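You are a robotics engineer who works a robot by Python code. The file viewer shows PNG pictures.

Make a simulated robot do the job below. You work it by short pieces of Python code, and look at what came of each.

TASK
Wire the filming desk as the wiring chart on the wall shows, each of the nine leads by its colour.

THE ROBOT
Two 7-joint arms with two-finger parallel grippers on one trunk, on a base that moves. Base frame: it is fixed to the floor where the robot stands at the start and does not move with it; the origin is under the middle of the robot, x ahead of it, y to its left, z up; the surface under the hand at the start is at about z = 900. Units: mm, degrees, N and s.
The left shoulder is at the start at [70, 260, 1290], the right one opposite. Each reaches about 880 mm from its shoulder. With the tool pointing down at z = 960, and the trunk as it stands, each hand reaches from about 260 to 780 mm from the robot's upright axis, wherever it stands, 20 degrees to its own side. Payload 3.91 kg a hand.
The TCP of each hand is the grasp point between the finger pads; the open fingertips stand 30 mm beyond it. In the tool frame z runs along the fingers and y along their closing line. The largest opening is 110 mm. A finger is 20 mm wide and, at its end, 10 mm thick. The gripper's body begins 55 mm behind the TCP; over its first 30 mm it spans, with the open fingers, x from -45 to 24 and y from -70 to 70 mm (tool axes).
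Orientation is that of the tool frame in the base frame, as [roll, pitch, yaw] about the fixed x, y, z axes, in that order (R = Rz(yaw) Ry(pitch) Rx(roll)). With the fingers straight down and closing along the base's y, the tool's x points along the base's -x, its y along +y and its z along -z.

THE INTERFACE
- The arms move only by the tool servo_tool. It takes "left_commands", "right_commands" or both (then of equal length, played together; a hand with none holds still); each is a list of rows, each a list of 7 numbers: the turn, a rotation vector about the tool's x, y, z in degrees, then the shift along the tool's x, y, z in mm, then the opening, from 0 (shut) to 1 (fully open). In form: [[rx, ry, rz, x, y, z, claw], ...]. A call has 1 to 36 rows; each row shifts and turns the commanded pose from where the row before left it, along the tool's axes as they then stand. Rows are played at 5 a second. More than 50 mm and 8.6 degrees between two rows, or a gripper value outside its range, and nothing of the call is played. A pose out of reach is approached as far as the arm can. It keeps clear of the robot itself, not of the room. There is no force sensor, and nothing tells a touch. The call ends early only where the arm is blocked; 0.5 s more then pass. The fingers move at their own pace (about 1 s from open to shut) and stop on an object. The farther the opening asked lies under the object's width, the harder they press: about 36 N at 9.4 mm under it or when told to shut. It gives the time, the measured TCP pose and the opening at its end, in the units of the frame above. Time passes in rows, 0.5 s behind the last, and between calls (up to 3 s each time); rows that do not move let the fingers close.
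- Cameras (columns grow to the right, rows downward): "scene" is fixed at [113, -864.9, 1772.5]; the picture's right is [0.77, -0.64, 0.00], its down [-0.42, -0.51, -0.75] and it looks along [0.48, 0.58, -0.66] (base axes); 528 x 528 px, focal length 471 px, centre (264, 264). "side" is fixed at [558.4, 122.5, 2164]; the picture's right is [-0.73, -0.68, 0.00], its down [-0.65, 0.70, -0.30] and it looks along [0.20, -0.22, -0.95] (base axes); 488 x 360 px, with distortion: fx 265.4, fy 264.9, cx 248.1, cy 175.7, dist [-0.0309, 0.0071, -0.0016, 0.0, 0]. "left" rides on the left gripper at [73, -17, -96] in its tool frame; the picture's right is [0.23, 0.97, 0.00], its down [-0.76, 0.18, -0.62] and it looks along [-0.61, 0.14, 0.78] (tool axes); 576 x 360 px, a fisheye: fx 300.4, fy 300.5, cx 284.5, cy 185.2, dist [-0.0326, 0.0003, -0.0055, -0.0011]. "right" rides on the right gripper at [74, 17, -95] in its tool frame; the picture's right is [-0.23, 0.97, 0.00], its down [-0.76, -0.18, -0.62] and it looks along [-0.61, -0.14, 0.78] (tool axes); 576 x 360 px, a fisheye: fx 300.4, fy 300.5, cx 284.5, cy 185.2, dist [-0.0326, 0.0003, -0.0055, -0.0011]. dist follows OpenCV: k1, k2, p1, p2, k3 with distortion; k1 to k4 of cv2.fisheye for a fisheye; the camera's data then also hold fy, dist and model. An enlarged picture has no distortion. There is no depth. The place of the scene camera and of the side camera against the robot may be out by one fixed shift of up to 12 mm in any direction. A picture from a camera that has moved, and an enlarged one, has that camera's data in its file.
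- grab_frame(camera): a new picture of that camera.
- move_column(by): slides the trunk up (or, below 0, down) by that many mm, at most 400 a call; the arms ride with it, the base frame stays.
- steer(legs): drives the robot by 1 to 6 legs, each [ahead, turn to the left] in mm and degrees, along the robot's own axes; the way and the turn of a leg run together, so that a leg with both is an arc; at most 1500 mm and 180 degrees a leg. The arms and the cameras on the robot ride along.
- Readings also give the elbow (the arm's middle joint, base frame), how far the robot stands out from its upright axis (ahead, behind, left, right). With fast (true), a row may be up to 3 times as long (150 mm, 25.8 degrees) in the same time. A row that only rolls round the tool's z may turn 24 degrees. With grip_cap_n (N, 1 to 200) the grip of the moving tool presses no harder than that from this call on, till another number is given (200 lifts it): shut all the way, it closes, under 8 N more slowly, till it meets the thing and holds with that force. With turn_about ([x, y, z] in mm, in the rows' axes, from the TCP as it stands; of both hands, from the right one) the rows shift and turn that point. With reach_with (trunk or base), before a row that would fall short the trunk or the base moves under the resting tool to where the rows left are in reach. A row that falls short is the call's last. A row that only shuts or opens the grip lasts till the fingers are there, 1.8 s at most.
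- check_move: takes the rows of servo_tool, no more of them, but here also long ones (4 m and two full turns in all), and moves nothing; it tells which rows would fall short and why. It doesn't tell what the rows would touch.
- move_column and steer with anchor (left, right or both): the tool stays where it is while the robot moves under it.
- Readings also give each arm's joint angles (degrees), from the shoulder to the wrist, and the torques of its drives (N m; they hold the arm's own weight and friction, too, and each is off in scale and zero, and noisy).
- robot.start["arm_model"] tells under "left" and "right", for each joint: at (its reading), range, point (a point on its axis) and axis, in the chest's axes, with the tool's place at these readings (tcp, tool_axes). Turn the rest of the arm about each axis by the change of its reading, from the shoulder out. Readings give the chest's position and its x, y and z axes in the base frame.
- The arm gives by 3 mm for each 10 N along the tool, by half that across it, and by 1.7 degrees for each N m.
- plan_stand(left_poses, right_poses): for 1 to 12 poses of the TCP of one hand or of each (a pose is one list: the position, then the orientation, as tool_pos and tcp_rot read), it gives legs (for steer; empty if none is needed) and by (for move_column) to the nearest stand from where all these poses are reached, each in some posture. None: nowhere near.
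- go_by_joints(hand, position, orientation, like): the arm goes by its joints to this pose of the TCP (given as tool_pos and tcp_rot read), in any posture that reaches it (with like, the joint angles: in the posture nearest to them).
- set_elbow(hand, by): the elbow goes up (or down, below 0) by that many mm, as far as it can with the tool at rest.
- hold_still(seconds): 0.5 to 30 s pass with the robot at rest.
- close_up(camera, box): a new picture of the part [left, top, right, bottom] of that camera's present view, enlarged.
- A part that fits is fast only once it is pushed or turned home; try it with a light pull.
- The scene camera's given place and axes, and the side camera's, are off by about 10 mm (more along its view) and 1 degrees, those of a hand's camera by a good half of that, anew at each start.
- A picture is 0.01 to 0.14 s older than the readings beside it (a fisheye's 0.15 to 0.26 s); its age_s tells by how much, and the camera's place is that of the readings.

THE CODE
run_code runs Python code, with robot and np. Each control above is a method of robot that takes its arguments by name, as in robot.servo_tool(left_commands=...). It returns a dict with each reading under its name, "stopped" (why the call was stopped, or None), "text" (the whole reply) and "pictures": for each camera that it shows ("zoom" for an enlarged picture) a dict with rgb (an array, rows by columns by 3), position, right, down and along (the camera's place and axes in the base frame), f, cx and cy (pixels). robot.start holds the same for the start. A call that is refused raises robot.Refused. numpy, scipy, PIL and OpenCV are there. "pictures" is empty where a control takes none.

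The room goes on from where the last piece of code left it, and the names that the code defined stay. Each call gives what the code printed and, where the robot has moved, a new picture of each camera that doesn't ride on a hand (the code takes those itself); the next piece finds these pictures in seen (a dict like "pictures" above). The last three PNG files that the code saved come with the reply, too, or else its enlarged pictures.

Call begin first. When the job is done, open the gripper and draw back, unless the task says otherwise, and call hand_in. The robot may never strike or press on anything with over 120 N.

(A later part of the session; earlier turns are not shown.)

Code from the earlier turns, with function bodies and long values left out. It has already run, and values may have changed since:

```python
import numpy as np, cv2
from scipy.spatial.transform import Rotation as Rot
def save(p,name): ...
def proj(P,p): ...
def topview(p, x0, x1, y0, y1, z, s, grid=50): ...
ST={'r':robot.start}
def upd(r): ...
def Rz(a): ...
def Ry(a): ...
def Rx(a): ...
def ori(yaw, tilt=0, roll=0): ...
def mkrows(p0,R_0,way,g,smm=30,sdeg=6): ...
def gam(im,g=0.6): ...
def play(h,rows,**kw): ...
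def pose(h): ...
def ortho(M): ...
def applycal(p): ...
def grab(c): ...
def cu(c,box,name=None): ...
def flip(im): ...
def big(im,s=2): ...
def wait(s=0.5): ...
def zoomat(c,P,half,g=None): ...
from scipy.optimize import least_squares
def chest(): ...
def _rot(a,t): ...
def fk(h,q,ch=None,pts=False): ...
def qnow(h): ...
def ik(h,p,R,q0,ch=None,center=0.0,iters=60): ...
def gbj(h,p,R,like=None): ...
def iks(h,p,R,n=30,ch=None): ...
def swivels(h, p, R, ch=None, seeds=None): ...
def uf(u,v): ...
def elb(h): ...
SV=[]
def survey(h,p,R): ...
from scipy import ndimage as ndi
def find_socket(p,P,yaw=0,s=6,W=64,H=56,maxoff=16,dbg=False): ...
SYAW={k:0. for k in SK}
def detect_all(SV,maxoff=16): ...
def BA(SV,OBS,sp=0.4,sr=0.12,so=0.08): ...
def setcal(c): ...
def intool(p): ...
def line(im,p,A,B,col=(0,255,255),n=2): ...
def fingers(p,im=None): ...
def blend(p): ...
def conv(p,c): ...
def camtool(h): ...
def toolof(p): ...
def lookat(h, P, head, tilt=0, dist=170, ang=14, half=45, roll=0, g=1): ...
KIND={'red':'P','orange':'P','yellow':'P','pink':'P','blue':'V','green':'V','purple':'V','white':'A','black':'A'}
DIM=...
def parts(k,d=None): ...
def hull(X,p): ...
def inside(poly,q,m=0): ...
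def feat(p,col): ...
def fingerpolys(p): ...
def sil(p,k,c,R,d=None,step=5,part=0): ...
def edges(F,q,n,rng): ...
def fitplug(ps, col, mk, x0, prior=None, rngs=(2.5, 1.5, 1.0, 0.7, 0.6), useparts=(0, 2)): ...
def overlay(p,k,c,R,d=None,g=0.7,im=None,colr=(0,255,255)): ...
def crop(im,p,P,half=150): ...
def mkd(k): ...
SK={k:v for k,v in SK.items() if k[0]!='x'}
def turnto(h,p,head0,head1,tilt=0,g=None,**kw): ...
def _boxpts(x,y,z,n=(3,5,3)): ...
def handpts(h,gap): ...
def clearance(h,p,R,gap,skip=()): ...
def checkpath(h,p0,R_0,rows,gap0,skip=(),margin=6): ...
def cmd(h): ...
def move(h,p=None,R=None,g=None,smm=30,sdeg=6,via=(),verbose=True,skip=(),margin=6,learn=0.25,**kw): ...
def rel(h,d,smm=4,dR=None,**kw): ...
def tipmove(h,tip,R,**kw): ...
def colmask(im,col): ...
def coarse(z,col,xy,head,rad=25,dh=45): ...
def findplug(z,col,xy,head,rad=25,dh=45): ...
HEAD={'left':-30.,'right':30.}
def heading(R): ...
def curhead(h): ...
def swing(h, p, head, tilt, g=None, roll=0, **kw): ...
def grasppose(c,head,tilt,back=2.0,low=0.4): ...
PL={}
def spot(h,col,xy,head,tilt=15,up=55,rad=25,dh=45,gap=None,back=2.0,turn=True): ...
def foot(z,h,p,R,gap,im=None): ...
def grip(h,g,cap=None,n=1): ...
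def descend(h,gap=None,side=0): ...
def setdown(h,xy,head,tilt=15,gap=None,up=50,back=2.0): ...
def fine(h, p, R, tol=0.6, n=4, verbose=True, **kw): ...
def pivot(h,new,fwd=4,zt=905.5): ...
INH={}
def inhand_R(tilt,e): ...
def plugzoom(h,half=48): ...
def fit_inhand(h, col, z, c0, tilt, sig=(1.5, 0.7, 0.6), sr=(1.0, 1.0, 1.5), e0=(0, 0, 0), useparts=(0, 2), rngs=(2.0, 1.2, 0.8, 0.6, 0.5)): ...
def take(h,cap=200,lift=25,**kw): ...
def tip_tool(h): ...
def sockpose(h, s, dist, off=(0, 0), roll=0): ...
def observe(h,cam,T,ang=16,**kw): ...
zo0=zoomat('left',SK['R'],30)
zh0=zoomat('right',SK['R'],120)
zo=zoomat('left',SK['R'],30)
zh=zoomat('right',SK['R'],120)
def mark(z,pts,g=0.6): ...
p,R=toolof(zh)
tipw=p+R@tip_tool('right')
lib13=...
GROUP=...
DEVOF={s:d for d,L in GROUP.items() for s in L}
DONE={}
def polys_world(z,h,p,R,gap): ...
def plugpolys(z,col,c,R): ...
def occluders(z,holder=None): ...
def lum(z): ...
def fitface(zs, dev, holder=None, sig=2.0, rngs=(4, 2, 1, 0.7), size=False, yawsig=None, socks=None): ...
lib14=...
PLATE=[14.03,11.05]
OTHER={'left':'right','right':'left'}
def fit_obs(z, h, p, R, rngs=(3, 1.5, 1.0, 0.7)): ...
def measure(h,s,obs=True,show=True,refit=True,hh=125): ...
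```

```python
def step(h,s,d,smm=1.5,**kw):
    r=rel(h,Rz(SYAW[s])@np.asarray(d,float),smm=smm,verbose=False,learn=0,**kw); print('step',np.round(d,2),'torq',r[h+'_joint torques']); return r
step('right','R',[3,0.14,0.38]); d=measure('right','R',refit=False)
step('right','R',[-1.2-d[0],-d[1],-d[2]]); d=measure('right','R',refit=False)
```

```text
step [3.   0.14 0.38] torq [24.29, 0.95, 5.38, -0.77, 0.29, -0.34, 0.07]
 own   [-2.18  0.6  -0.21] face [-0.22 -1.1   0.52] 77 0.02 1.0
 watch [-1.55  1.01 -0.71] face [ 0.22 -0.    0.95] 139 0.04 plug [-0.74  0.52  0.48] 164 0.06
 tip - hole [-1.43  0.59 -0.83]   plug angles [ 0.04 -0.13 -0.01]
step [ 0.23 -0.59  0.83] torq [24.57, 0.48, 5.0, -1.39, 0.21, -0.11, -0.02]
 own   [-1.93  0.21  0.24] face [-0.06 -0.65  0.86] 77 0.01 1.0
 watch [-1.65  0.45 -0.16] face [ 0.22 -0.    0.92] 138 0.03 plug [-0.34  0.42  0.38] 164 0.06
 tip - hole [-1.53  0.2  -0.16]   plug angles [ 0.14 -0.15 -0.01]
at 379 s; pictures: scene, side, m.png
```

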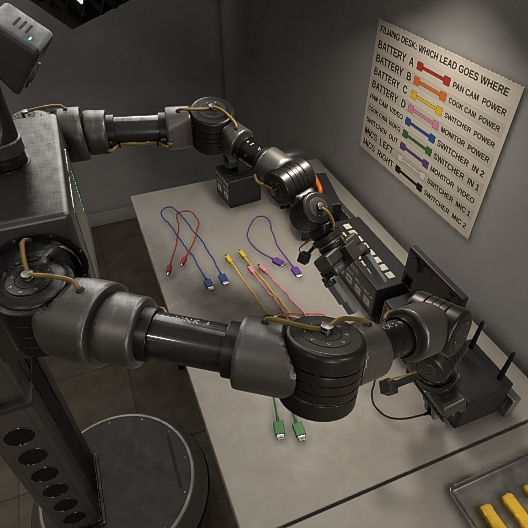

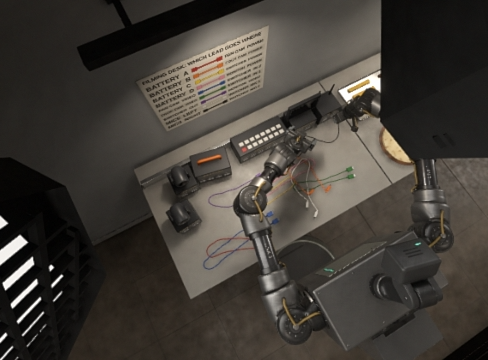

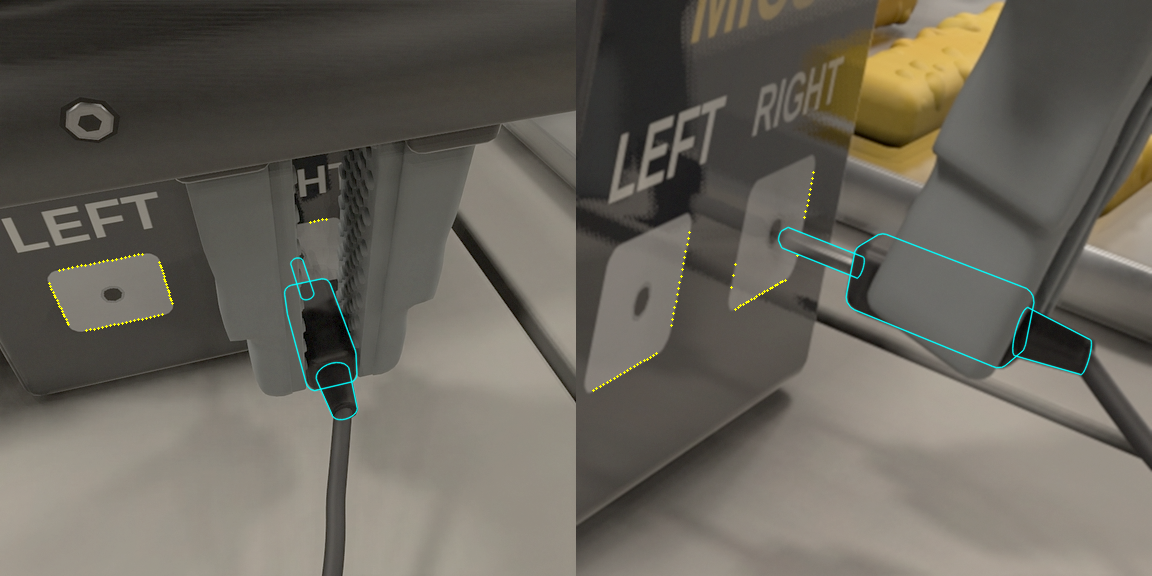

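```python
step('right','R',[4,-0.2,0.15]); d=measure('right','R',refit=True)
step('right','R',[4,0,0]); d=measure('right','R',refit=True)
```

```text
step [ 4.   -0.2   0.15] torq [26.1, 0.15, 4.84, -2.37, 0.64, -0.54, 0.05]
right in hand [-0.    0.01 -0.    0.6  -0.58 -0.14] c [-2.99  0.33 27.71] 0.049 1.0
 own   [1.69 0.55 0.68] face [ 1.56 -0.51  0.21] 77 0.01 1.0
 watch [1.56 0.58 0.45] face [ 0.08 -0.06  0.96] 138 0.04 plug [0.11 0.25 0.1 ] 165 0.06
 tip - hole [1.67 0.55 0.57]   plug angles [ 0.16  0.1  -0.04]
step [4 0 0] torq [27.46, 1.37, 5.42, -1.98, 1.08, -0.85, 0.14]
right in hand [-0.    0.01 -0.01  0.61 -0.57 -0.14] c [-2.98  0.33 27.72] 0.05 1.0
 own   [3.9  0.42 0.91] face [ 1.95 -0.64  0.48] 77 0.01 1.0
 watch [4.05 0.64 0.47] face [0.47 0.15 0.76] 134 0.04 plug [-0.22  0.46  0.46] 159 0.06
 tip - hole [4.21 0.42 0.53]   plug angles [0.13 0.19 0.05]
at 381 s; pictures: scene, side, m.png
```

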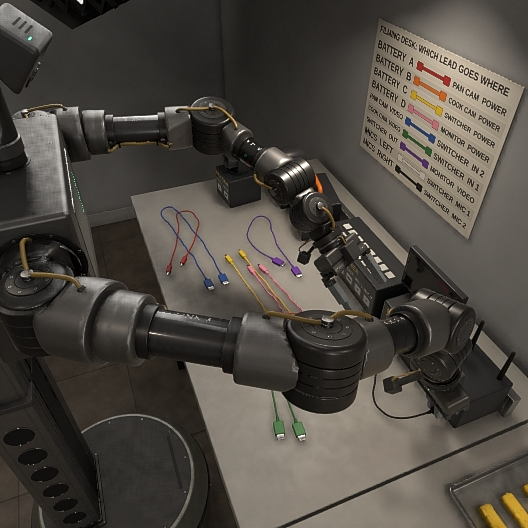

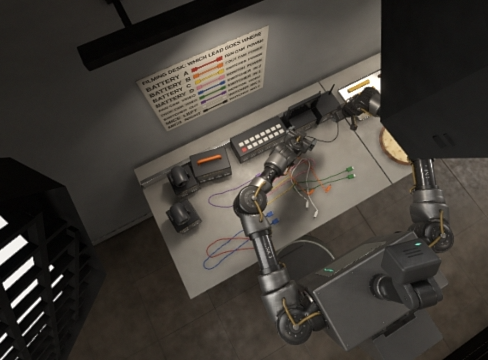

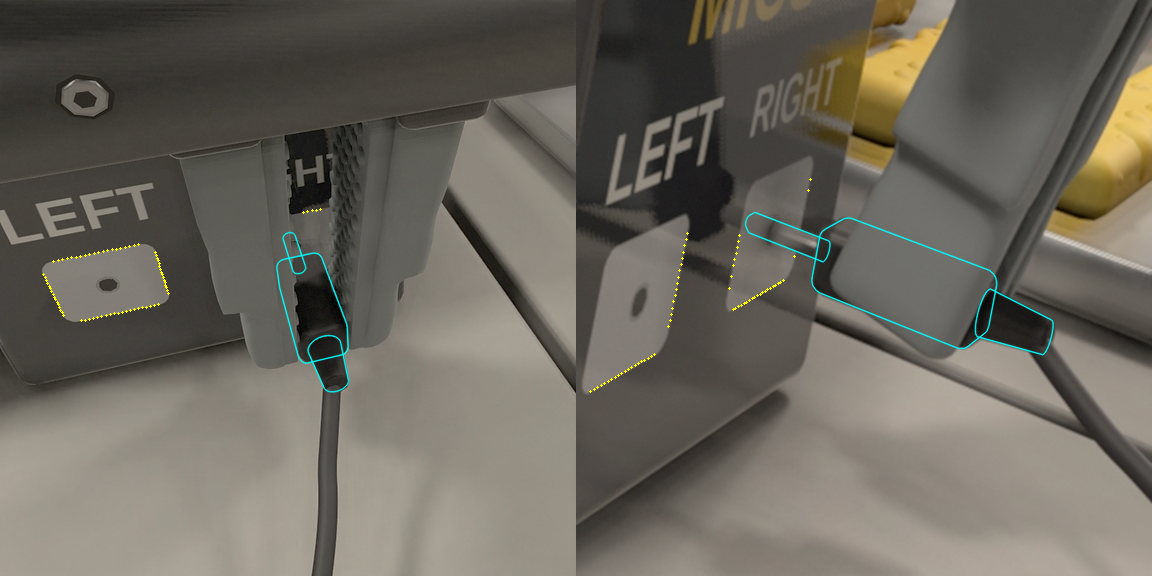

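```python
step('right','R',[4,-0.2,-0.3]); d=measure('right','R',refit=False)
step('right','R',[4,0,0]); d=measure('right','R',refit=True)
```

```text
step [ 4.  -0.2 -0.3] torq [26.31, 0.82, 4.85, -3.19, 1.41, -0.92, 0.0]
 own   [6.72 0.4  0.99] face [-0.26 -1.08  0.06] 76 0.01 1.0
 watch [7.   0.7  0.43] face [ 0.21 -0.27  1.17] 132 0.05 plug [-0.37  0.59  0.45] 158 0.08
 tip - hole [7.19 0.4  0.46]   plug angles [ 0.11  0.13 -0.04]
right at [ 870.9 -439.1  965.4] err [-4.4 -0.8  0.9] [0.1 0.5 0.3] gap 10.8 q [91, 37, -111, 55, -60, 7, 112]
step [4 0 0] torq [28.29, -0.13, 6.11, -3.25, 2.36, -1.23, 0.05]
right in hand [-0.    0.02 -0.    0.62 -0.6  -0.14] c [-2.99  0.34 27.71] 0.049 1.0
 own   [8.65 0.57 0.48] face [ 1.37 -1.79  1.2 ] 76 0.02 0.95
 watch [8.19 0.48 0.21] face [-0.34 -1.33  0.45] 129 0.15 plug [0.46 0.28 0.18] 157 0.07
 tip - hole [8.36 0.59 0.48]   plug angles [0.26 0.54 0.05]
at 383 s; pictures: scene, side, m.png
```

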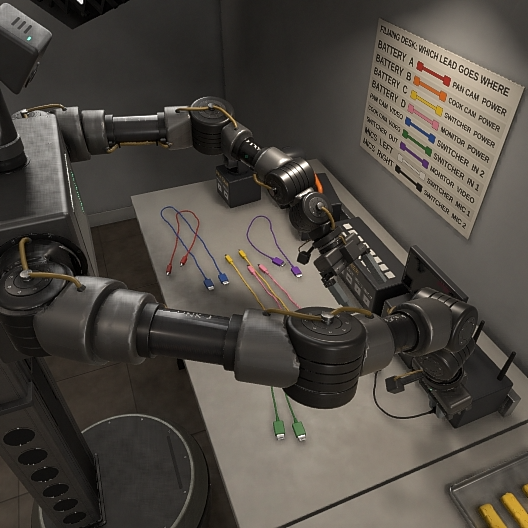

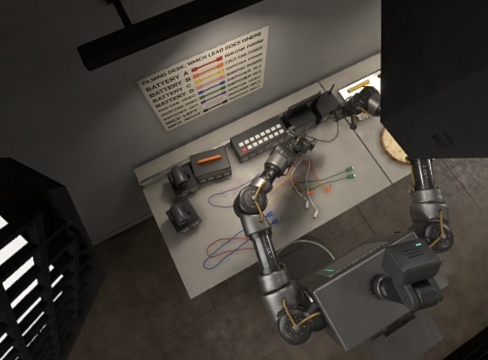

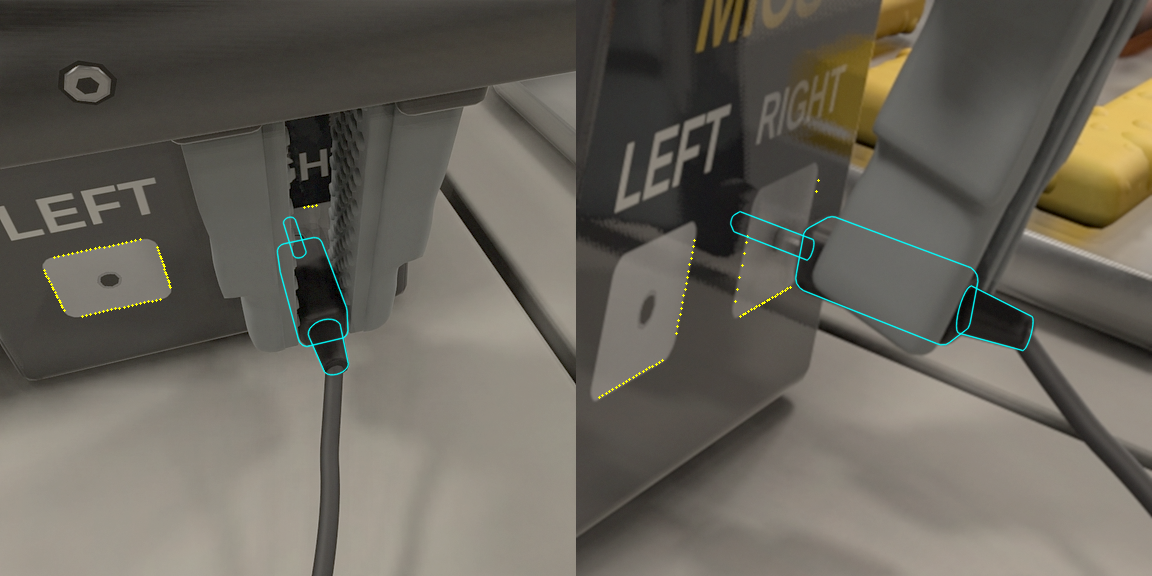

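```python
T0={'right':np.array([24.57,0.48,5.0,-1.39,0.21,-0.11,-0.02])}
SGN=None
def force(h,s):
    p,R,P,A=fk(h,qnow(h),pts=True); pt=p+R@INH[h]['c']; J=np.cross(A,pt-P)/1000
    dt=np.array(ST['r'][h+'_joint torques'])-T0[h]; w=1/np.array([1.2,0.7,0.6,0.6,0.15,0.15,0.1])
    F=np.linalg.lstsq(J*w[:,None],dt*w,rcond=None)[0]; return Rz(SYAW[s]).T@F
print(force('right','R'))
step('right','R',[1.5,-1.0,-0.8]); print(force('right','R')); d=measure('right','R',refit=False)
step('right','R',[3,0,0]); print(force('right','R')); d=measure('right','R',refit=True)
```

```text
[ 8.96 -2.    0.24]
step [ 1.5 -1.  -0.8] torq [28.24, 1.44, 5.66, -3.53, 2.26, -1.6, 0.12]
[ 9.22 -3.85  0.14]
 own   [10.13  0.5   0.79] face [ 1.94 -1.9   0.2 ] 76 0.02 0.95
 watch [9.99 0.64 0.25] face [ 0.4  -1.01  0.42] 127 0.18 plug [0.08 0.57 0.34] 154 0.11
 tip - hole [10.23  0.52  0.45]   plug angles [0.26 0.44 0.06]
right at [ 875.  -439.6  965.3] err [-4.9 -0.2  1.6] [0.1 0.5 0.2] gap 10.8 q [90, 36, -111, 53, -60, 8, 112]
step [3 0 0] torq [29.43, -0.63, 5.3, -3.79, 3.01, -1.49, 0.08]
[11.93 -2.63 -1.29]
right in hand [ 0.02 -0.    0.02  0.59 -0.68 -0.15] c [-3.01  0.32 27.7 ] 0.057 1.0
 own   [12.63  0.52  0.57] face [ 1.16 -1.66  1.05] 75 0.02 0.96
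 watch [12.5   0.57  0.27] face [-0.48 -1.2   0.71] 117 0.15 plug [0.1  0.31 0.47] 151 0.1
 tip - hole [12.64  0.53  0.4 ]   plug angles [0.19 0.5  0.09]
at 384 s; pictures: scene, side, m.png
```

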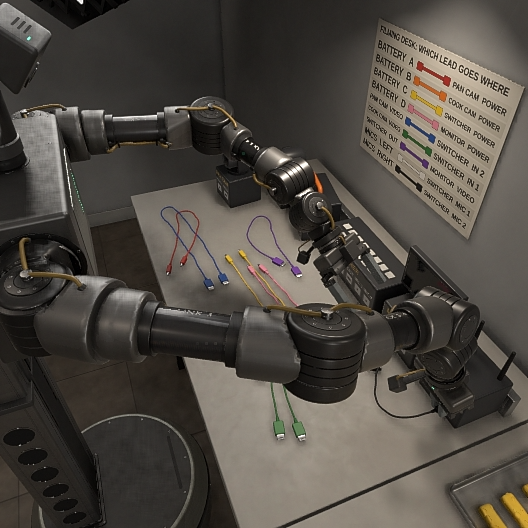

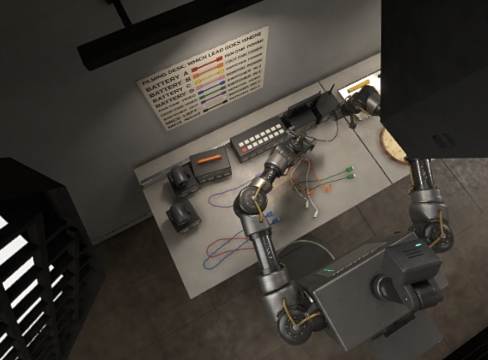

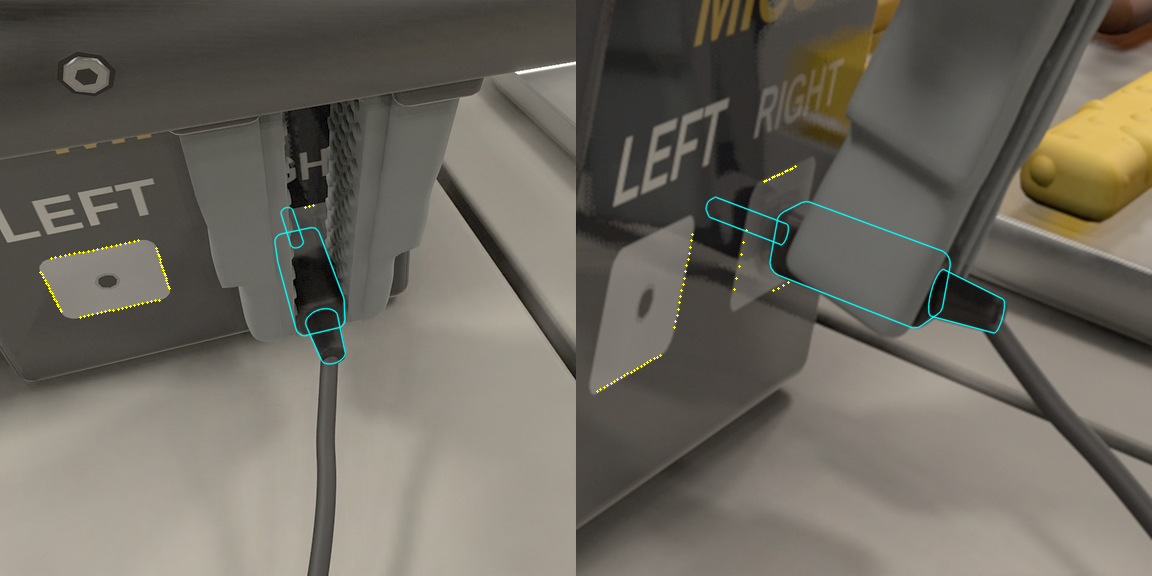

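```python
for i in range(2):
    step('right','R',[2.5,0.4,0]); print(force('right','R')); d=measure('right','R',refit=(i==1))
```

```text
Traceback (most recent call last):
  File "code79", line 3, in <module>
    step('right','R',[2.5,0.4,0]); print(force('right','R')); d=measure('right','R',refit=(i==1))
    ~~~~^^^^^^^^^^^^^^^^^^^^^^^^^
  File "code75", line 3, in step
    r=rel(h,Rz(SYAW[s])@np.asarray(d,float),smm=smm,verbose=False,learn=0,**kw); print('step',np.round(d,2),'torq',r[h+'_joint torques']); return r
RuntimeError: clearance right finger-mic -0.4 at row 0 [ 881. -439.  964.]
at 384 s; pictures: none, as the robot has not moved
```

```python
def step(h,s,d,smm=1.5,**kw):
    dv=DEVOF[s]
    r=rel(h,Rz(SYAW[s])@np.asarray(d,float),smm=smm,verbose=False,learn=0,skip=(('finger',dv),),margin=-3,**kw); F=force(h,s); print('step',np.round(d,2),'force',F.round(1)); return F
for i in range(2):
    step('right','R',[2.5,0.4,0]); d=measure('right','R',refit=(i==1))
```

```text
right at [ 875.1 -439.6  965.4] err [-7.2 -0.7  1.7] [0.1 0.8 0.4] gap 10.8 q [90, 35, -112, 51, -60, 9, 111]
step [2.5 0.4 0. ] force [16.6 -3.9 -0.2]
 own   [13.73  0.52  0.51] face [-0.1  -1.98  1.09] 76 0.02 0.95
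 watch [13.43  0.55  0.09] face [-1.04 -1.72  1.53] 113 0.12 plug [0.27 0.44 0.51] 150 0.09
 tip - hole [13.63  0.55  0.33]   plug angles [0.29 0.83 0.04]
right at [ 875.2 -439.7  965.6] err [-9.6 -1.2  1.9] [0.1 1.1 0.3] gap 10.8 q [90, 34, -112, 50, -60, 10, 110]
step [2.5 0.4 0. ] force [21.7 -4.1 -0.8]
right in hand [ 0.   -0.    0.01  0.6  -0.64 -0.14] c [-2.99  0.32 27.71] 0.052 1.0
 own   [13.73  0.5   0.46] face [-0.19 -2.11  1.4 ] 76 0.02 0.95
 watch [13.49  0.55  0.04] face [-0.23 -1.21  1.02] 117 0.14 plug [0.2  0.44 0.51] 149 0.11
 tip - hole [13.69  0.52  0.25]   plug angles [0.25 1.1  0.1 ]
at 385 s; pictures: scene, side, m.png
```

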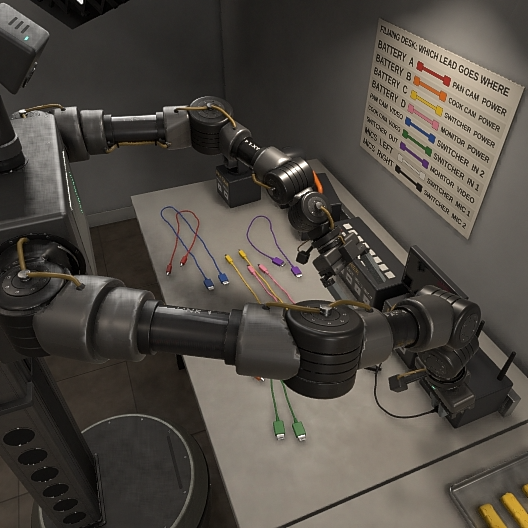

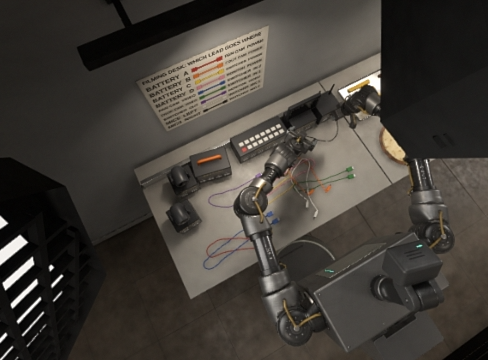

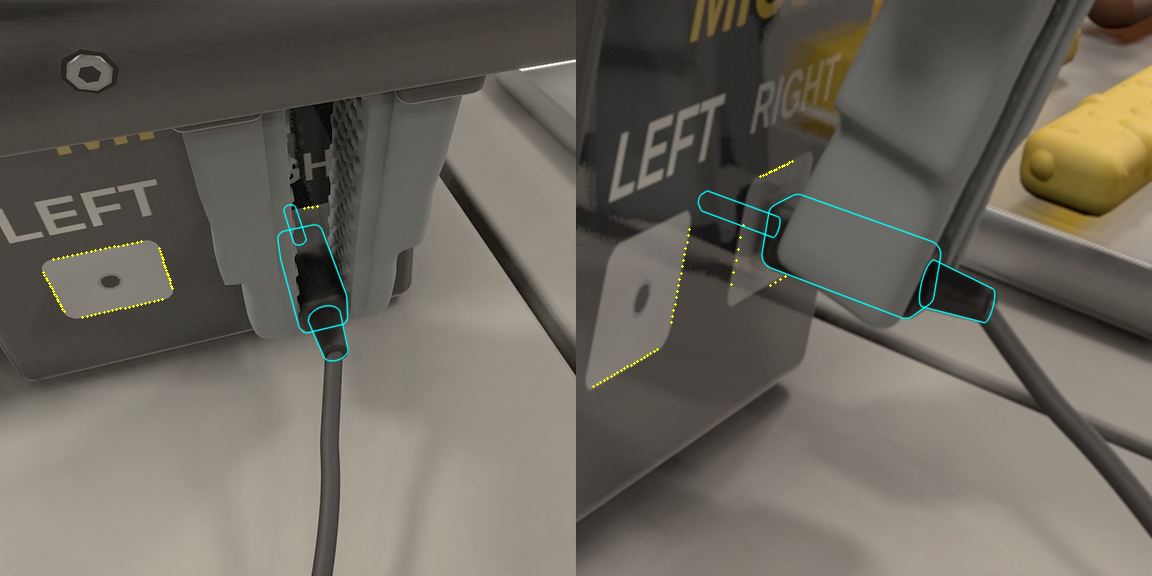

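```python
step('right','R',[-8,0,0.5],smm=2); d=measure('right','R',obs=False,refit=False,show=False)
step('right','R',[-2,0,0]); d=measure('right','R',obs=False,refit=False,show=False)
step('right','R',[-2,0,0]); d=measure('right','R',refit=False)
```

```text
step [-8.   0.   0.5] force [ 7.7 -0.2 -1. ]
 own   [13.66  0.45  0.73] face [ 0.48 -1.92  1.2 ] 76 0.03 0.95
 tip - hole [13.62  0.47  0.52]   plug angles [ 0.07  0.27 -0.13]
step [-2  0  0] force [2.3 0.5 0.3]
 own   [13.6   0.44  0.84] face [ 0.37 -2.06  0.91] 76 0.03 0.95
 tip - hole [13.56  0.46  0.63]   plug angles [ 0.01 -0.08 -0.14]
step [-2  0  0] force [-2.   1.9  0.2]
 own   [13.68  0.48  0.63] face [ 0.46 -1.81  0.79] 76 0.02 0.95
 watch [13.54  0.56  0.24] face [ 0.92 -0.93  2.01] 116 0.21 plug [0.1  0.41 0.65] 148 0.08
 tip - hole [13.71  0.5   0.41]   plug angles [-0.08 -0.35 -0.13]
at 388 s; pictures: scene, side, m.png
```

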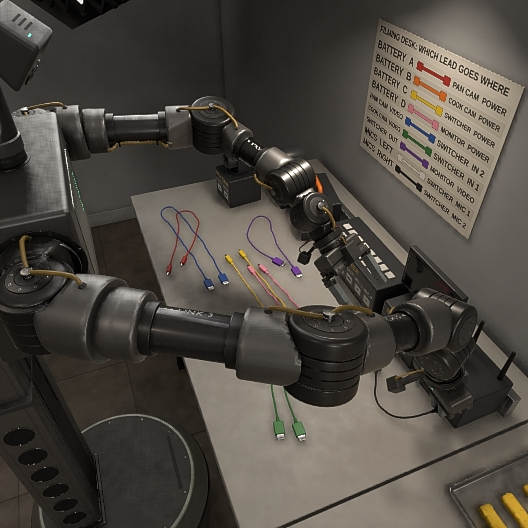

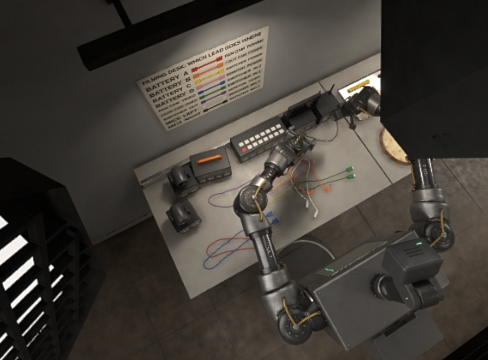

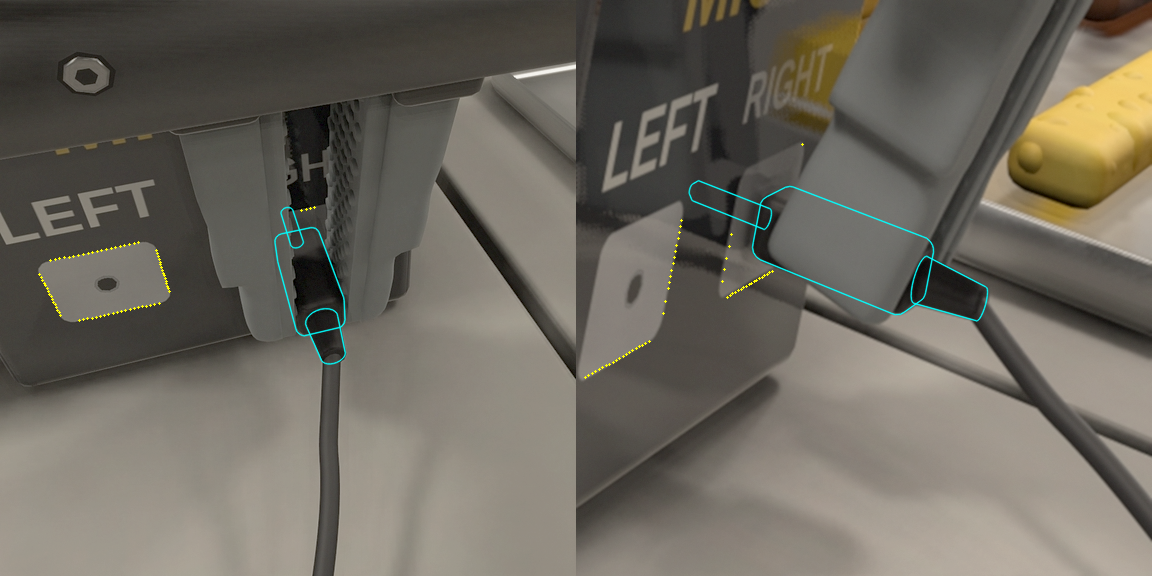

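```python
def letgo(h,s,extra=9):
    col=INH[h]['col']; grip(h,(2*DIM[KIND[col]]['b']+extra)/110,cap=200)
    p,R=cmd(h); move(h,p-45*R[:,2]+[0,0,5],R,smm=6,verbose=False,skip=(('finger',DEVOF[s]),),margin=0); DONE[s]=col; del INH[h]
step('right','R',[1,0,0]); letgo('right','R')
zo=zoomat('left',SK['R']-[15,0,0],32); save(gam(flip(zo),0.7),'a.png')
move('right',[740,-300,1040],ori(20,5),g=1); HEAD['right']=20; wait()
z=zoomat('right',[810,-230,900],110); save(gam(topview(z,720,900,-340,-120,905,4,20),0.8),'b.png')
```

```text
step [1 0 0] force [-0.4  1.  -1.8]
right gap 20.9 [ 873.79 -437.87  963.3 ]
right at [ 739.3 -298.8 1042. ] err [-0.7  1.2  2. ] [-0.2  0.   0.3] gap 110.0 q [105, 39, -113, 101, -71, 6, 131]
at 393 s; pictures: scene, side, a.png, b.png
```

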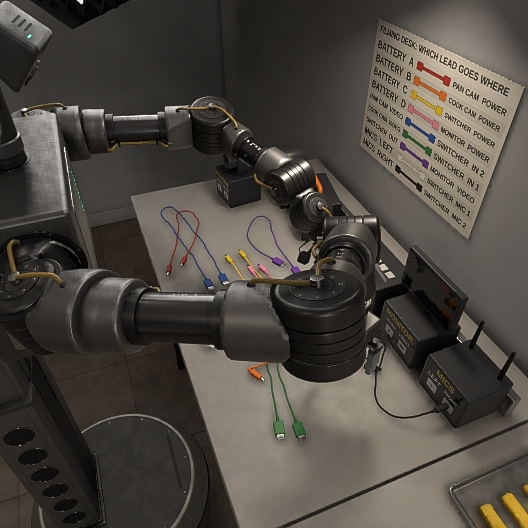

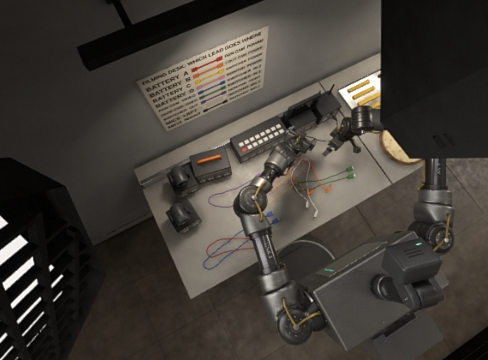

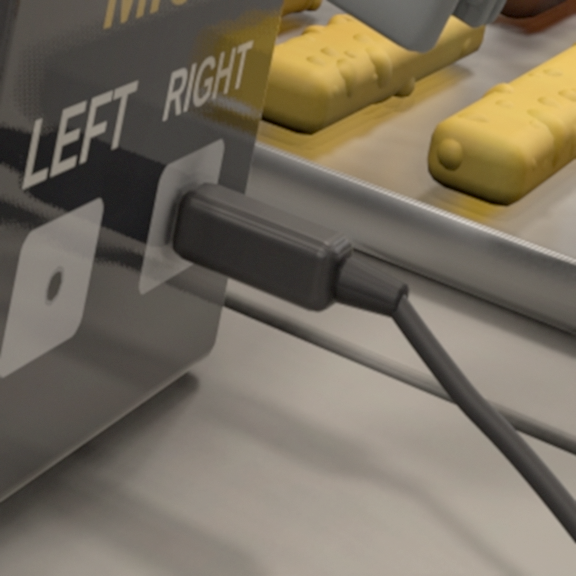

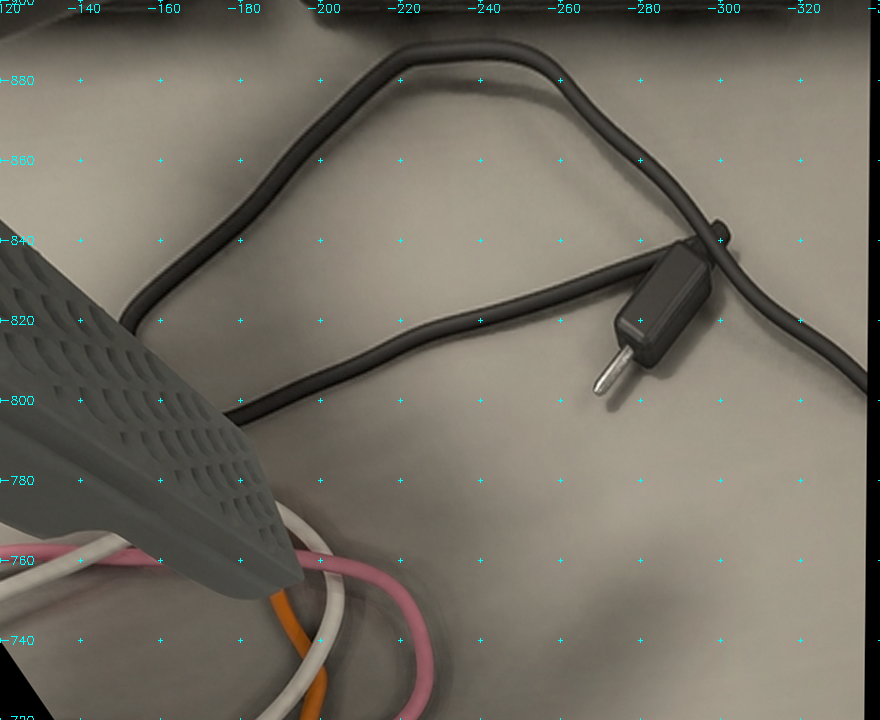

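```python
def handgap(h,p,R,gap):
    o=OTHER[h]; po,Ro=pose(o)
    if np.linalg.norm(po-p)>520: return 200
    A=np.vstack(list(handpts(h,gap).values()))@R.T+p; B=np.vstack(list(handpts(o,ST['r'][o+'_finger_gap']).values()))@Ro.T+po
    from scipy.spatial import cKDTree
    return cKDTree(B).query(A)[0].min()
def checkpath(h,p0,R_0,rows,gap0,skip=(),margin=6):
    p=p0.copy(); R=R_0.copy(); gap=max(gap0,0)
    c0={(n,k):d for d,n,k in clearance(h,p,R,gap,skip)}; h0=handgap(h,p,R,gap)
    for i,r in enumerate(rows):
        p=p+R@r[3:6]; R=R@Rot.from_rotvec(r[:3],degrees=True).as_matrix()
        gap=max(r[6]*110,gap0 if (i<6 or r[6]==0) else 0)
        for d,n,k in clearance(h,p,R,gap,skip)[:4]:
            lim=(-1.0 if k=='desk' else 0.5) if n=='finger' else margin
            if d<lim and d<c0[(n,k)]-0.3: raise RuntimeError('clearance %s %s-%s %.1f at row %d %s'%(h,n,k,d,i,p.round()))
        d=handgap(h,p,R,gap)
        if d<22 and d<h0-1 and 'hand' not in skip: raise RuntimeError('hands too near %.1f at row %d'%(d,i))
print(handgap('right',*pose('right'),110))
swing('left',[760,60,1090],-50,30)
im=spot('right','black',[824,-285],143,tilt=0,dh=25,rad=12); save(im,'a.png')
```

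```text
39.49329291718579
left at [ 763.2   56.7 1089.5] err [ 3.2 -3.3 -0.5] [ 0.1 -0.3  0.4] gap 109.8 q [105, 23, -107, 105, -50, -6, 123]
right at [ 812.8 -277.7  984.6] err [-0.8 -0.6 -0.8] [0.1 0.2 0.1] gap 49.2 q [102, 22, -128, 73, -61, 20, -1]
black coarse [   1.  822. -285.  138.] fit [ 821.42 -284.7   141.57] 0.117 0.94
at 400 s; pictures: scene, side, a.png
```

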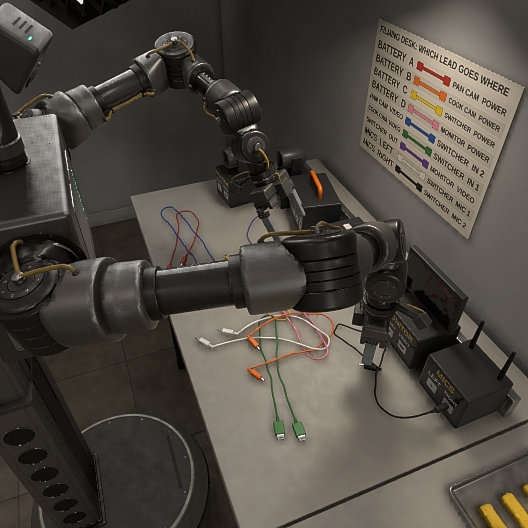

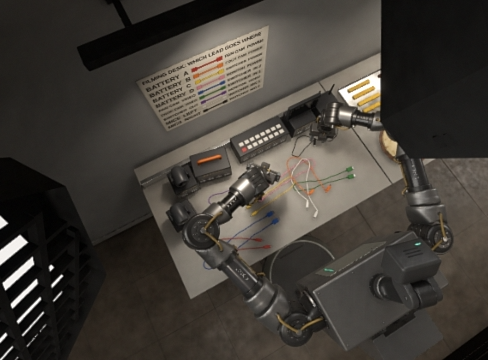

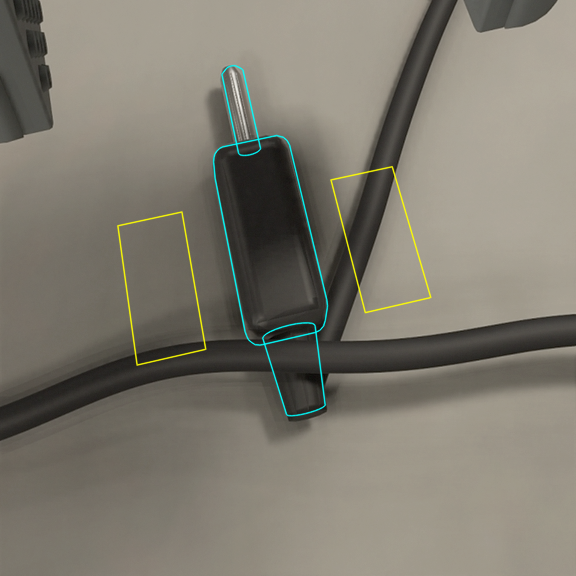

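```python
def pivot(h,new,J2=None,fwd=4,zt=905.5,lift=2):
    P=PL[h]; a=HEAD[h]+(P['a']-HEAD[h]+180)%360-180; k=KIND[P['col']]
    J=P['c']-Rz(a)@[23.5,0,0]; J2=J.copy() if J2 is None else np.array([J2[0],J2[1],J[2]])
    def at(J,b,dz=0): q=J+Rz(b)@[23.5+fwd,0,0]; q[2]=zt+30+dz; return q,ori(b,0)
    grip(h,(2*DIM[k]['b']+9)/110,cap=200)
    move(h,*at(J,a,15),smm=12,verbose=False); HEAD[h]=a
    move(h,*at(J,a),smm=5); r=grip(h,0,cap=10,n=2)
    if abs(r[h+'_finger_gap']-2*DIM[k]['b'])>1.6: raise RuntimeError('odd gap')
    n=max(2,int(np.ceil(abs(new-a)/6))); way=[at(J+(J2-J)*min(1,1.5*i/n),a+(new-a)*i/n,lift) for i in range(n+1)]
    move(h,*at(J2,new,0.3),via=way,smm=7); HEAD[h]=new
    grip(h,(2*DIM[k]['b']+9)/110,cap=200); rel(h,[0,0,30],smm=10,verbose=False)
    return (J2+Rz(new)@[23.5,0,0])[:2]
xy=pivot('right',190,J2=(775,-305))
im=spot('right','black',xy,190,dh=60,rad=25); save(im,'a.png')
```

```text
right gap 21.1 [ 813.05 -277.77  984.6 ]
right at [ 819.  -281.7  934.4] err [ 0.7  0.5 -1.1] [-0.1 -0.1  0.1] gap 21.3 q [92, 22, -121, 65, -63, 14, -6]
right gap 11.2 [ 818.69 -281.68  934.6 ]
right at [ 748.1 -309.5  936.8] err [0.2 0.2 1. ] [ 0.1  0.2 -0.2] gap 11.2 q [96, 32, -125, 88, -59, 6, -44]
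right gap 20.3 [ 748.8  -310.44  934.7 ]
right at [ 746.6 -309.4  987.2] err [-0.1  0.6  0.2] [-0. -0. -0.] gap 49.2 q [100, 24, -127, 75, -72, 27, -53]
black coarse [   1.16  749.36 -310.58  186.  ] fit [ 750.21 -309.89  189.23] 0.134 0.97
at 412 s; pictures: scene, side, a.png
```

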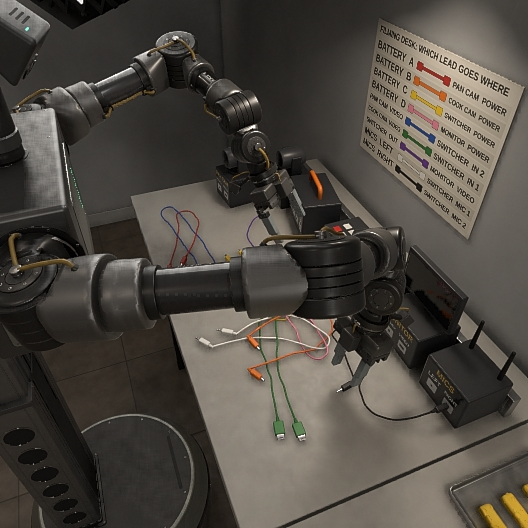

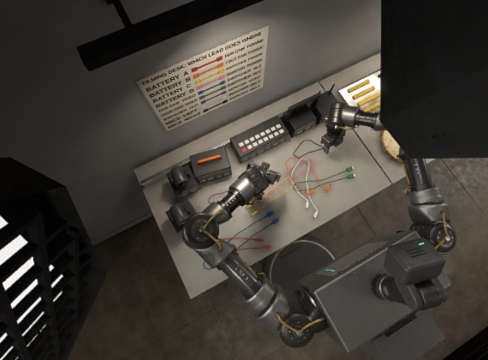

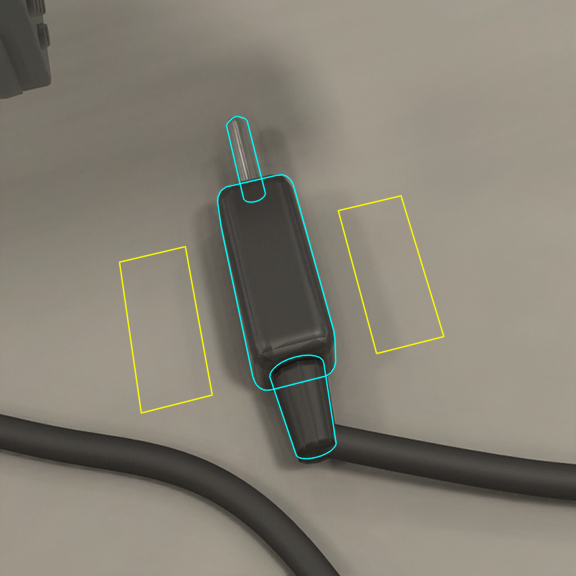

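```python
lib15=r'''
T0={}
AIM={'right':np.array([0.35,0.3]),'left':np.array([0.,0.2])}
def force(h,s):
    p,R,P,A=fk(h,qnow(h),pts=True); pt=p+R@INH[h]['c']; J=np.cross(A,pt-P)/1000
    dt=np.array(ST['r'][h+'_joint torques'])-T0[h]; w=1/np.array([1.2,0.7,0.6,0.6,0.15,0.15,0.1])
    return Rz(SYAW[s]).T@np.linalg.lstsq(J*w[:,None],dt*w,rcond=None)[0]
def step(h,s,d,smm=1.5,**kw):
    import io,contextlib
    with contextlib.redirect_stdout(io.StringIO()):
        r=rel(h,Rz(SYAW[s])@np.asarray(d,float),smm=smm,verbose=False,learn=0,skip=(('finger',DEVOF[s]),),margin=-3,**kw)
    return force(h,s) if h in T0 else np.zeros(3)
def quiet(f,*a,**k):
    import io,contextlib
    b=io.StringIO()
    with contextlib.redirect_stdout(b): r=f(*a,**k)
    for l in b.getvalue().split('\n'):
        if '**' in l: print(l)
    return r
def lineup(h,s,obs=True,far=35):
    T0.pop(h,None)
    p,R=sockpose(h,s,far); move(h,p,R,smm=15,verbose=False); HEAD[h]=SYAW[s]
    p,R=sockpose(h,s,9); move(h,p,R,smm=6,verbose=False)
    d=measure(h,s,obs=obs)
    for i in range(4):
        e=AIM[h]-d[1:]
        if d[0]>-3 and np.abs(e).max()<0.35: break
        step(h,s,[(-3.2 if d[0]<-5 else -1.8)-d[0] if d[0]<-3 or d[0]>-1 else 0,e[0],e[1]]); d=quiet(measure,h,s,obs=obs,refit=False); print('  lined',d)
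    T0[h]=np.array(ST['r'][h+'_joint torques']); return d
def push(h,s,d,obs=False,fmax=24,nmax=14):
    Lp=DIM[KIND[INH[h]['col']]]['Lp']; still=0
    for i in range(nmax):
        e=np.clip(AIM[h]-d[1:],-0.4,0.4) if d[0]<0.5 else np.zeros(2)
        F=step(h,s,[3 if d[0]<Lp-1.2 else 2.5,e[0],e[1]]); d0=d; d=quiet(measure,h,s,obs=obs,refit=True,show=False); print('  push',d,'F',F.round(1))
        if d[0]>Lp-1.2 and d[0]-d0[0]<0.3 and F[0]>13: return d,True
        if F[0]>fmax or (d[0]<1.5 and F[0]>9): return d,False
    return d,False
def unload(h,s,pull=2.5):
    F=force(h,s)
    for i in range(6):
        F=step(h,s,[-np.clip((F[0]+pull)*0.42,1.2,7),-np.clip(F[1]*0.15,-.6,.6),0],smm=2)
        if F[0]<-pull+0.7: break
    d=quiet(measure,h,s,obs=False,refit=True,show=False); print('  pulled',d,'F',F.round(1))
    step(h,s,[1.2,0,0]); return d
def letgo(h,s,extra=9):
    col=INH[h]['col']; quiet(grip,h,(2*DIM[KIND[col]]['b']+extra)/110,cap=200)
    p,R=cmd(h); move(h,p-45*R[:,2]+[0,0,5],R,smm=6,verbose=False,skip=(('finger',DEVOF[s]),),margin=0); DONE[s]=col; del INH[h]
'''
open('lib15.py','w').write(lib15); exec(lib15)
im=take('right'); save(im,'a.png')
rel('right',[-20,10,110],smm=15,verbose=False)
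swing('right',[700,-150,1070],5,15,smm=15)
observe('left',np.array([770,190,1075.]),SK['mic2'])
d=lineup('right','mic2')
```

```text
right gap 23.2 [ 746.78 -309.12  986.9 ]
right at [ 761.2 -308.7  932.8] err [ 1.3 -0.4  0.8] [-0.1 -0.  -0.2] gap 23.2 q [93, 20, -129, 65, -69, 27, -55]
right gap 11.2 [ 760.72 -307.3   933.3 ]
right gap 10.9 [ 760.97 -307.43  933.3 ]
right in hand [-0.35  0.42 -0.    0.33 -0.28 -0.17] c [-2.56  0.42 29.41] 0.087 0.99
right in hand [ 0.02 -0.08  0.1   0.2  -0.69 -0.11] c [-2.61  0.33 29.32] 0.082 1.0
['right hand out of reach, approached as far as the arm can: row 25 (row 25: joint 5, 7 at its end (1 is at the shoulder); short by 3.0 mm and 3.0 degrees)', "right joints allow a turn about the tool's z of: [0.0, -350.0]"]
right at [ 701.3 -152.  1070.7] err [ 1.3 -2.   0.7] [-0.  -0.   3.3] gap 10.7 q [99, 25, -95, 116, -84, -8, 172]
Traceback (most recent call last):
  File "code85", line 53, in <module>
    swing('right',[700,-150,1070],5,15,smm=15)
    ~~~~~^^^^^^^^^^^^^^^^^^^^^^^^^^^^^^^^^^^^^
RuntimeError: move fell short
at 426 s; pictures: scene, side, a.png
```

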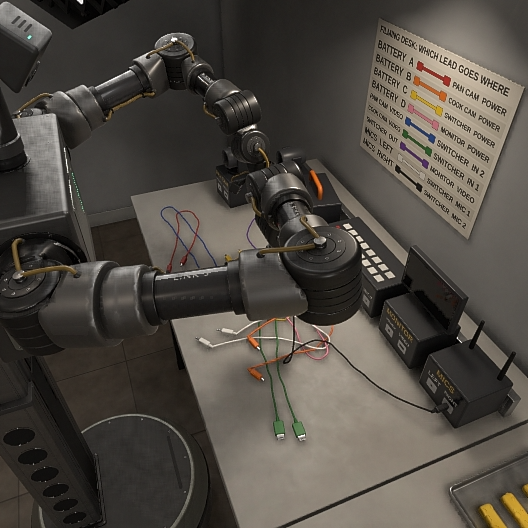

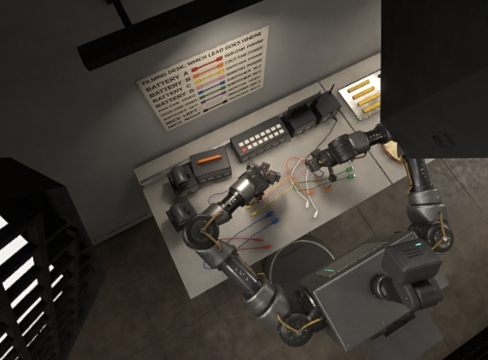

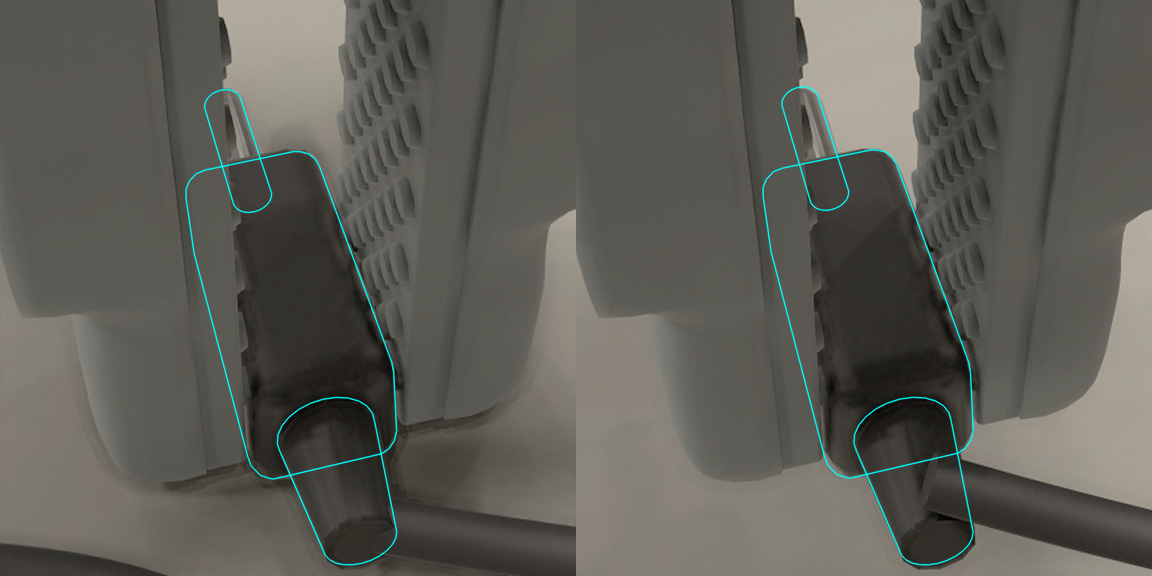

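```python
HEAD['right']=8
swing('right',[770,-135,1010],10,15,smm=15)
observe('left',np.array([770,190,1075.]),SK['mic2'])
z=zoomat('left',[780,-200,930],90); save(gam(flip(z),.7),'a.png')
d=lineup('right','mic2')
```

```text
right at [ 769.1 -134.5 1011. ] err [-0.9  0.5  1. ] [ 0.1 -0.2 -0.2] gap 10.7 q [98, 19, -108, 97, -68, -9, 157]
left gap 109.8 [ 762.23   57.22 1088.5 ]
left at [ 834.7   97.4 1061.8] err [ 0.1 -1.  -0.8] [-0.2 -0.   0.1] gap 109.8 q [92, 33, -105, 92, -30, 3, 89]
  elbow [ 593.  439. 1299.] head -62 tilt 46
right in hand [-0.02 -0.01 -0.01  0.32 -0.8  -0.13] c [-2.59  0.32 29.32] 0.082 1.0
 own   [-10.52  -2.04  -0.59] face [ 2.47  0.8  -0.39] 100 0.01 1.0
 watch [-10.03  -1.79  -0.76] face [0.25 0.11 0.68] 143 0.02 plug [-0.54  0.19  0.54] 176 0.1
 tip - hole [-10.01  -2.07  -0.94]   plug angles [-0.13 -0.18  0.04]
  lined [-4.35  0.85 -0.44]
  lined [-1.68  0.99  1.  ]
  lined [-0.52  1.79  1.57]
  lined [-1.16  0.13  0.21]
at 435 s; pictures: scene, side, a.png, m.png
```

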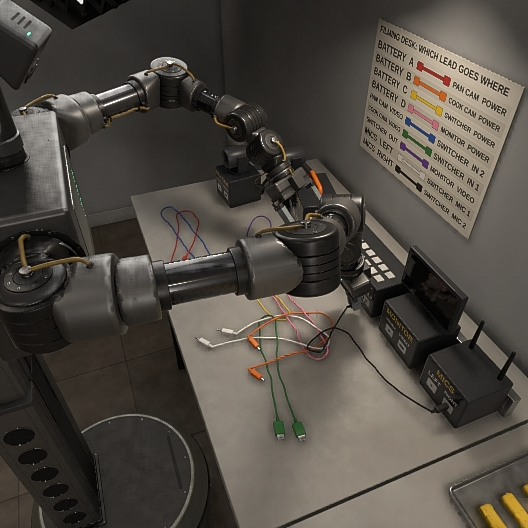

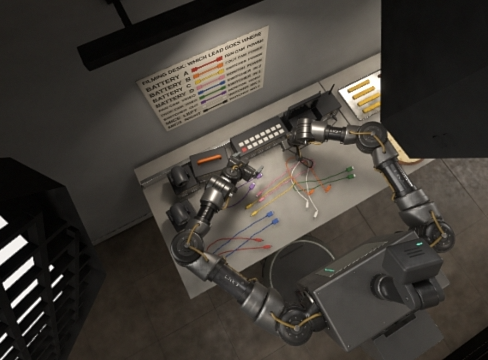

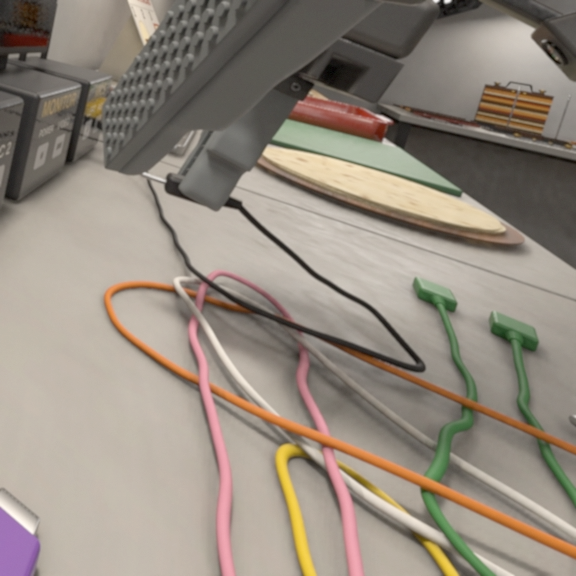

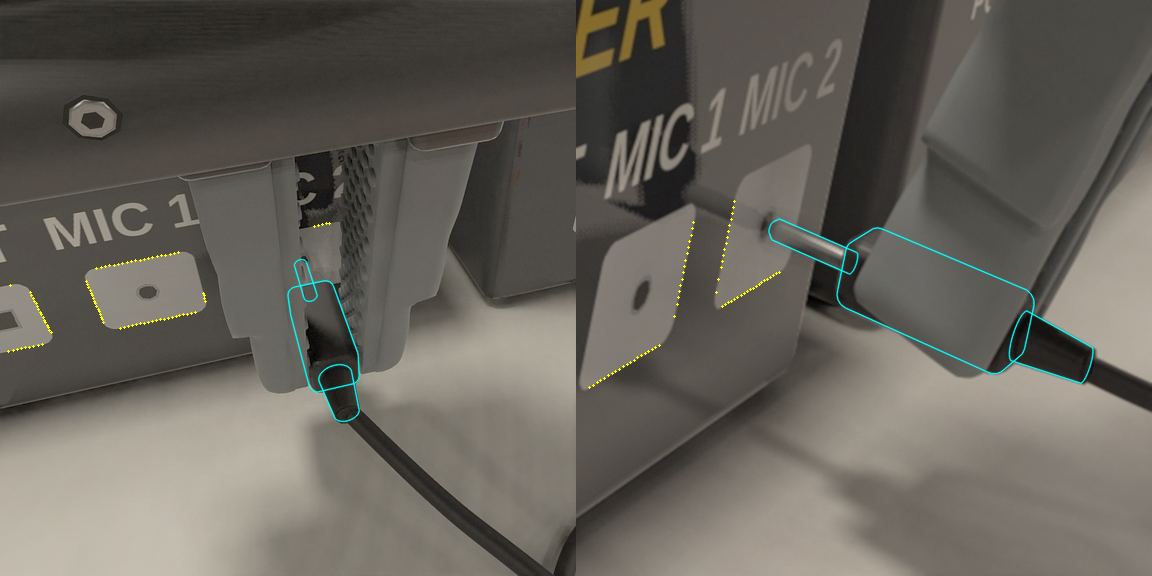

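```python
d,ok=push('right','mic2',d); print(ok)
d=measure('right','mic2',refit=False)
```

```text
push [-1.68 -0.9  -0.73] F [-0.7 -0.2  1.5]
  push [3.17 0.34 0.3 ] F [ 2.3 -2.4 -0.7]
  push [4.27 0.39 0.45] F [ 3.7 -1.3 -1.4]
  push [7.19 0.45 0.15] F [ 4.9 -1.5 -0. ]
  push [8.31 0.45 0.24] F [ 8.9 -1.3 -1.3]
  push [11.4   0.41  0.34] F [ 9.5 -0.8 -2.7]
  push [13.44  0.39  0.38] F [12.3 -0.2 -1.9]
  push [13.8   0.47  0.11] F [18.3  0.1 -0.8]
  push [13.91  0.53 -0.08] F [22.8  0.  -1.5]
True
 own   [13.95  0.51  0.08] face [-0.11 -0.05  0.89] 95 0.02 1.0
 watch [13.39  0.27  0.04] face [ 0.74 -0.12  0.57] 107 0.07 plug [0.61 0.04 0.23] 168 0.1
 tip - hole [13.45  0.54  0.32]   plug angles [ 0.06  1.03 -0.08]
at 441 s; pictures: scene, side, m.png
```

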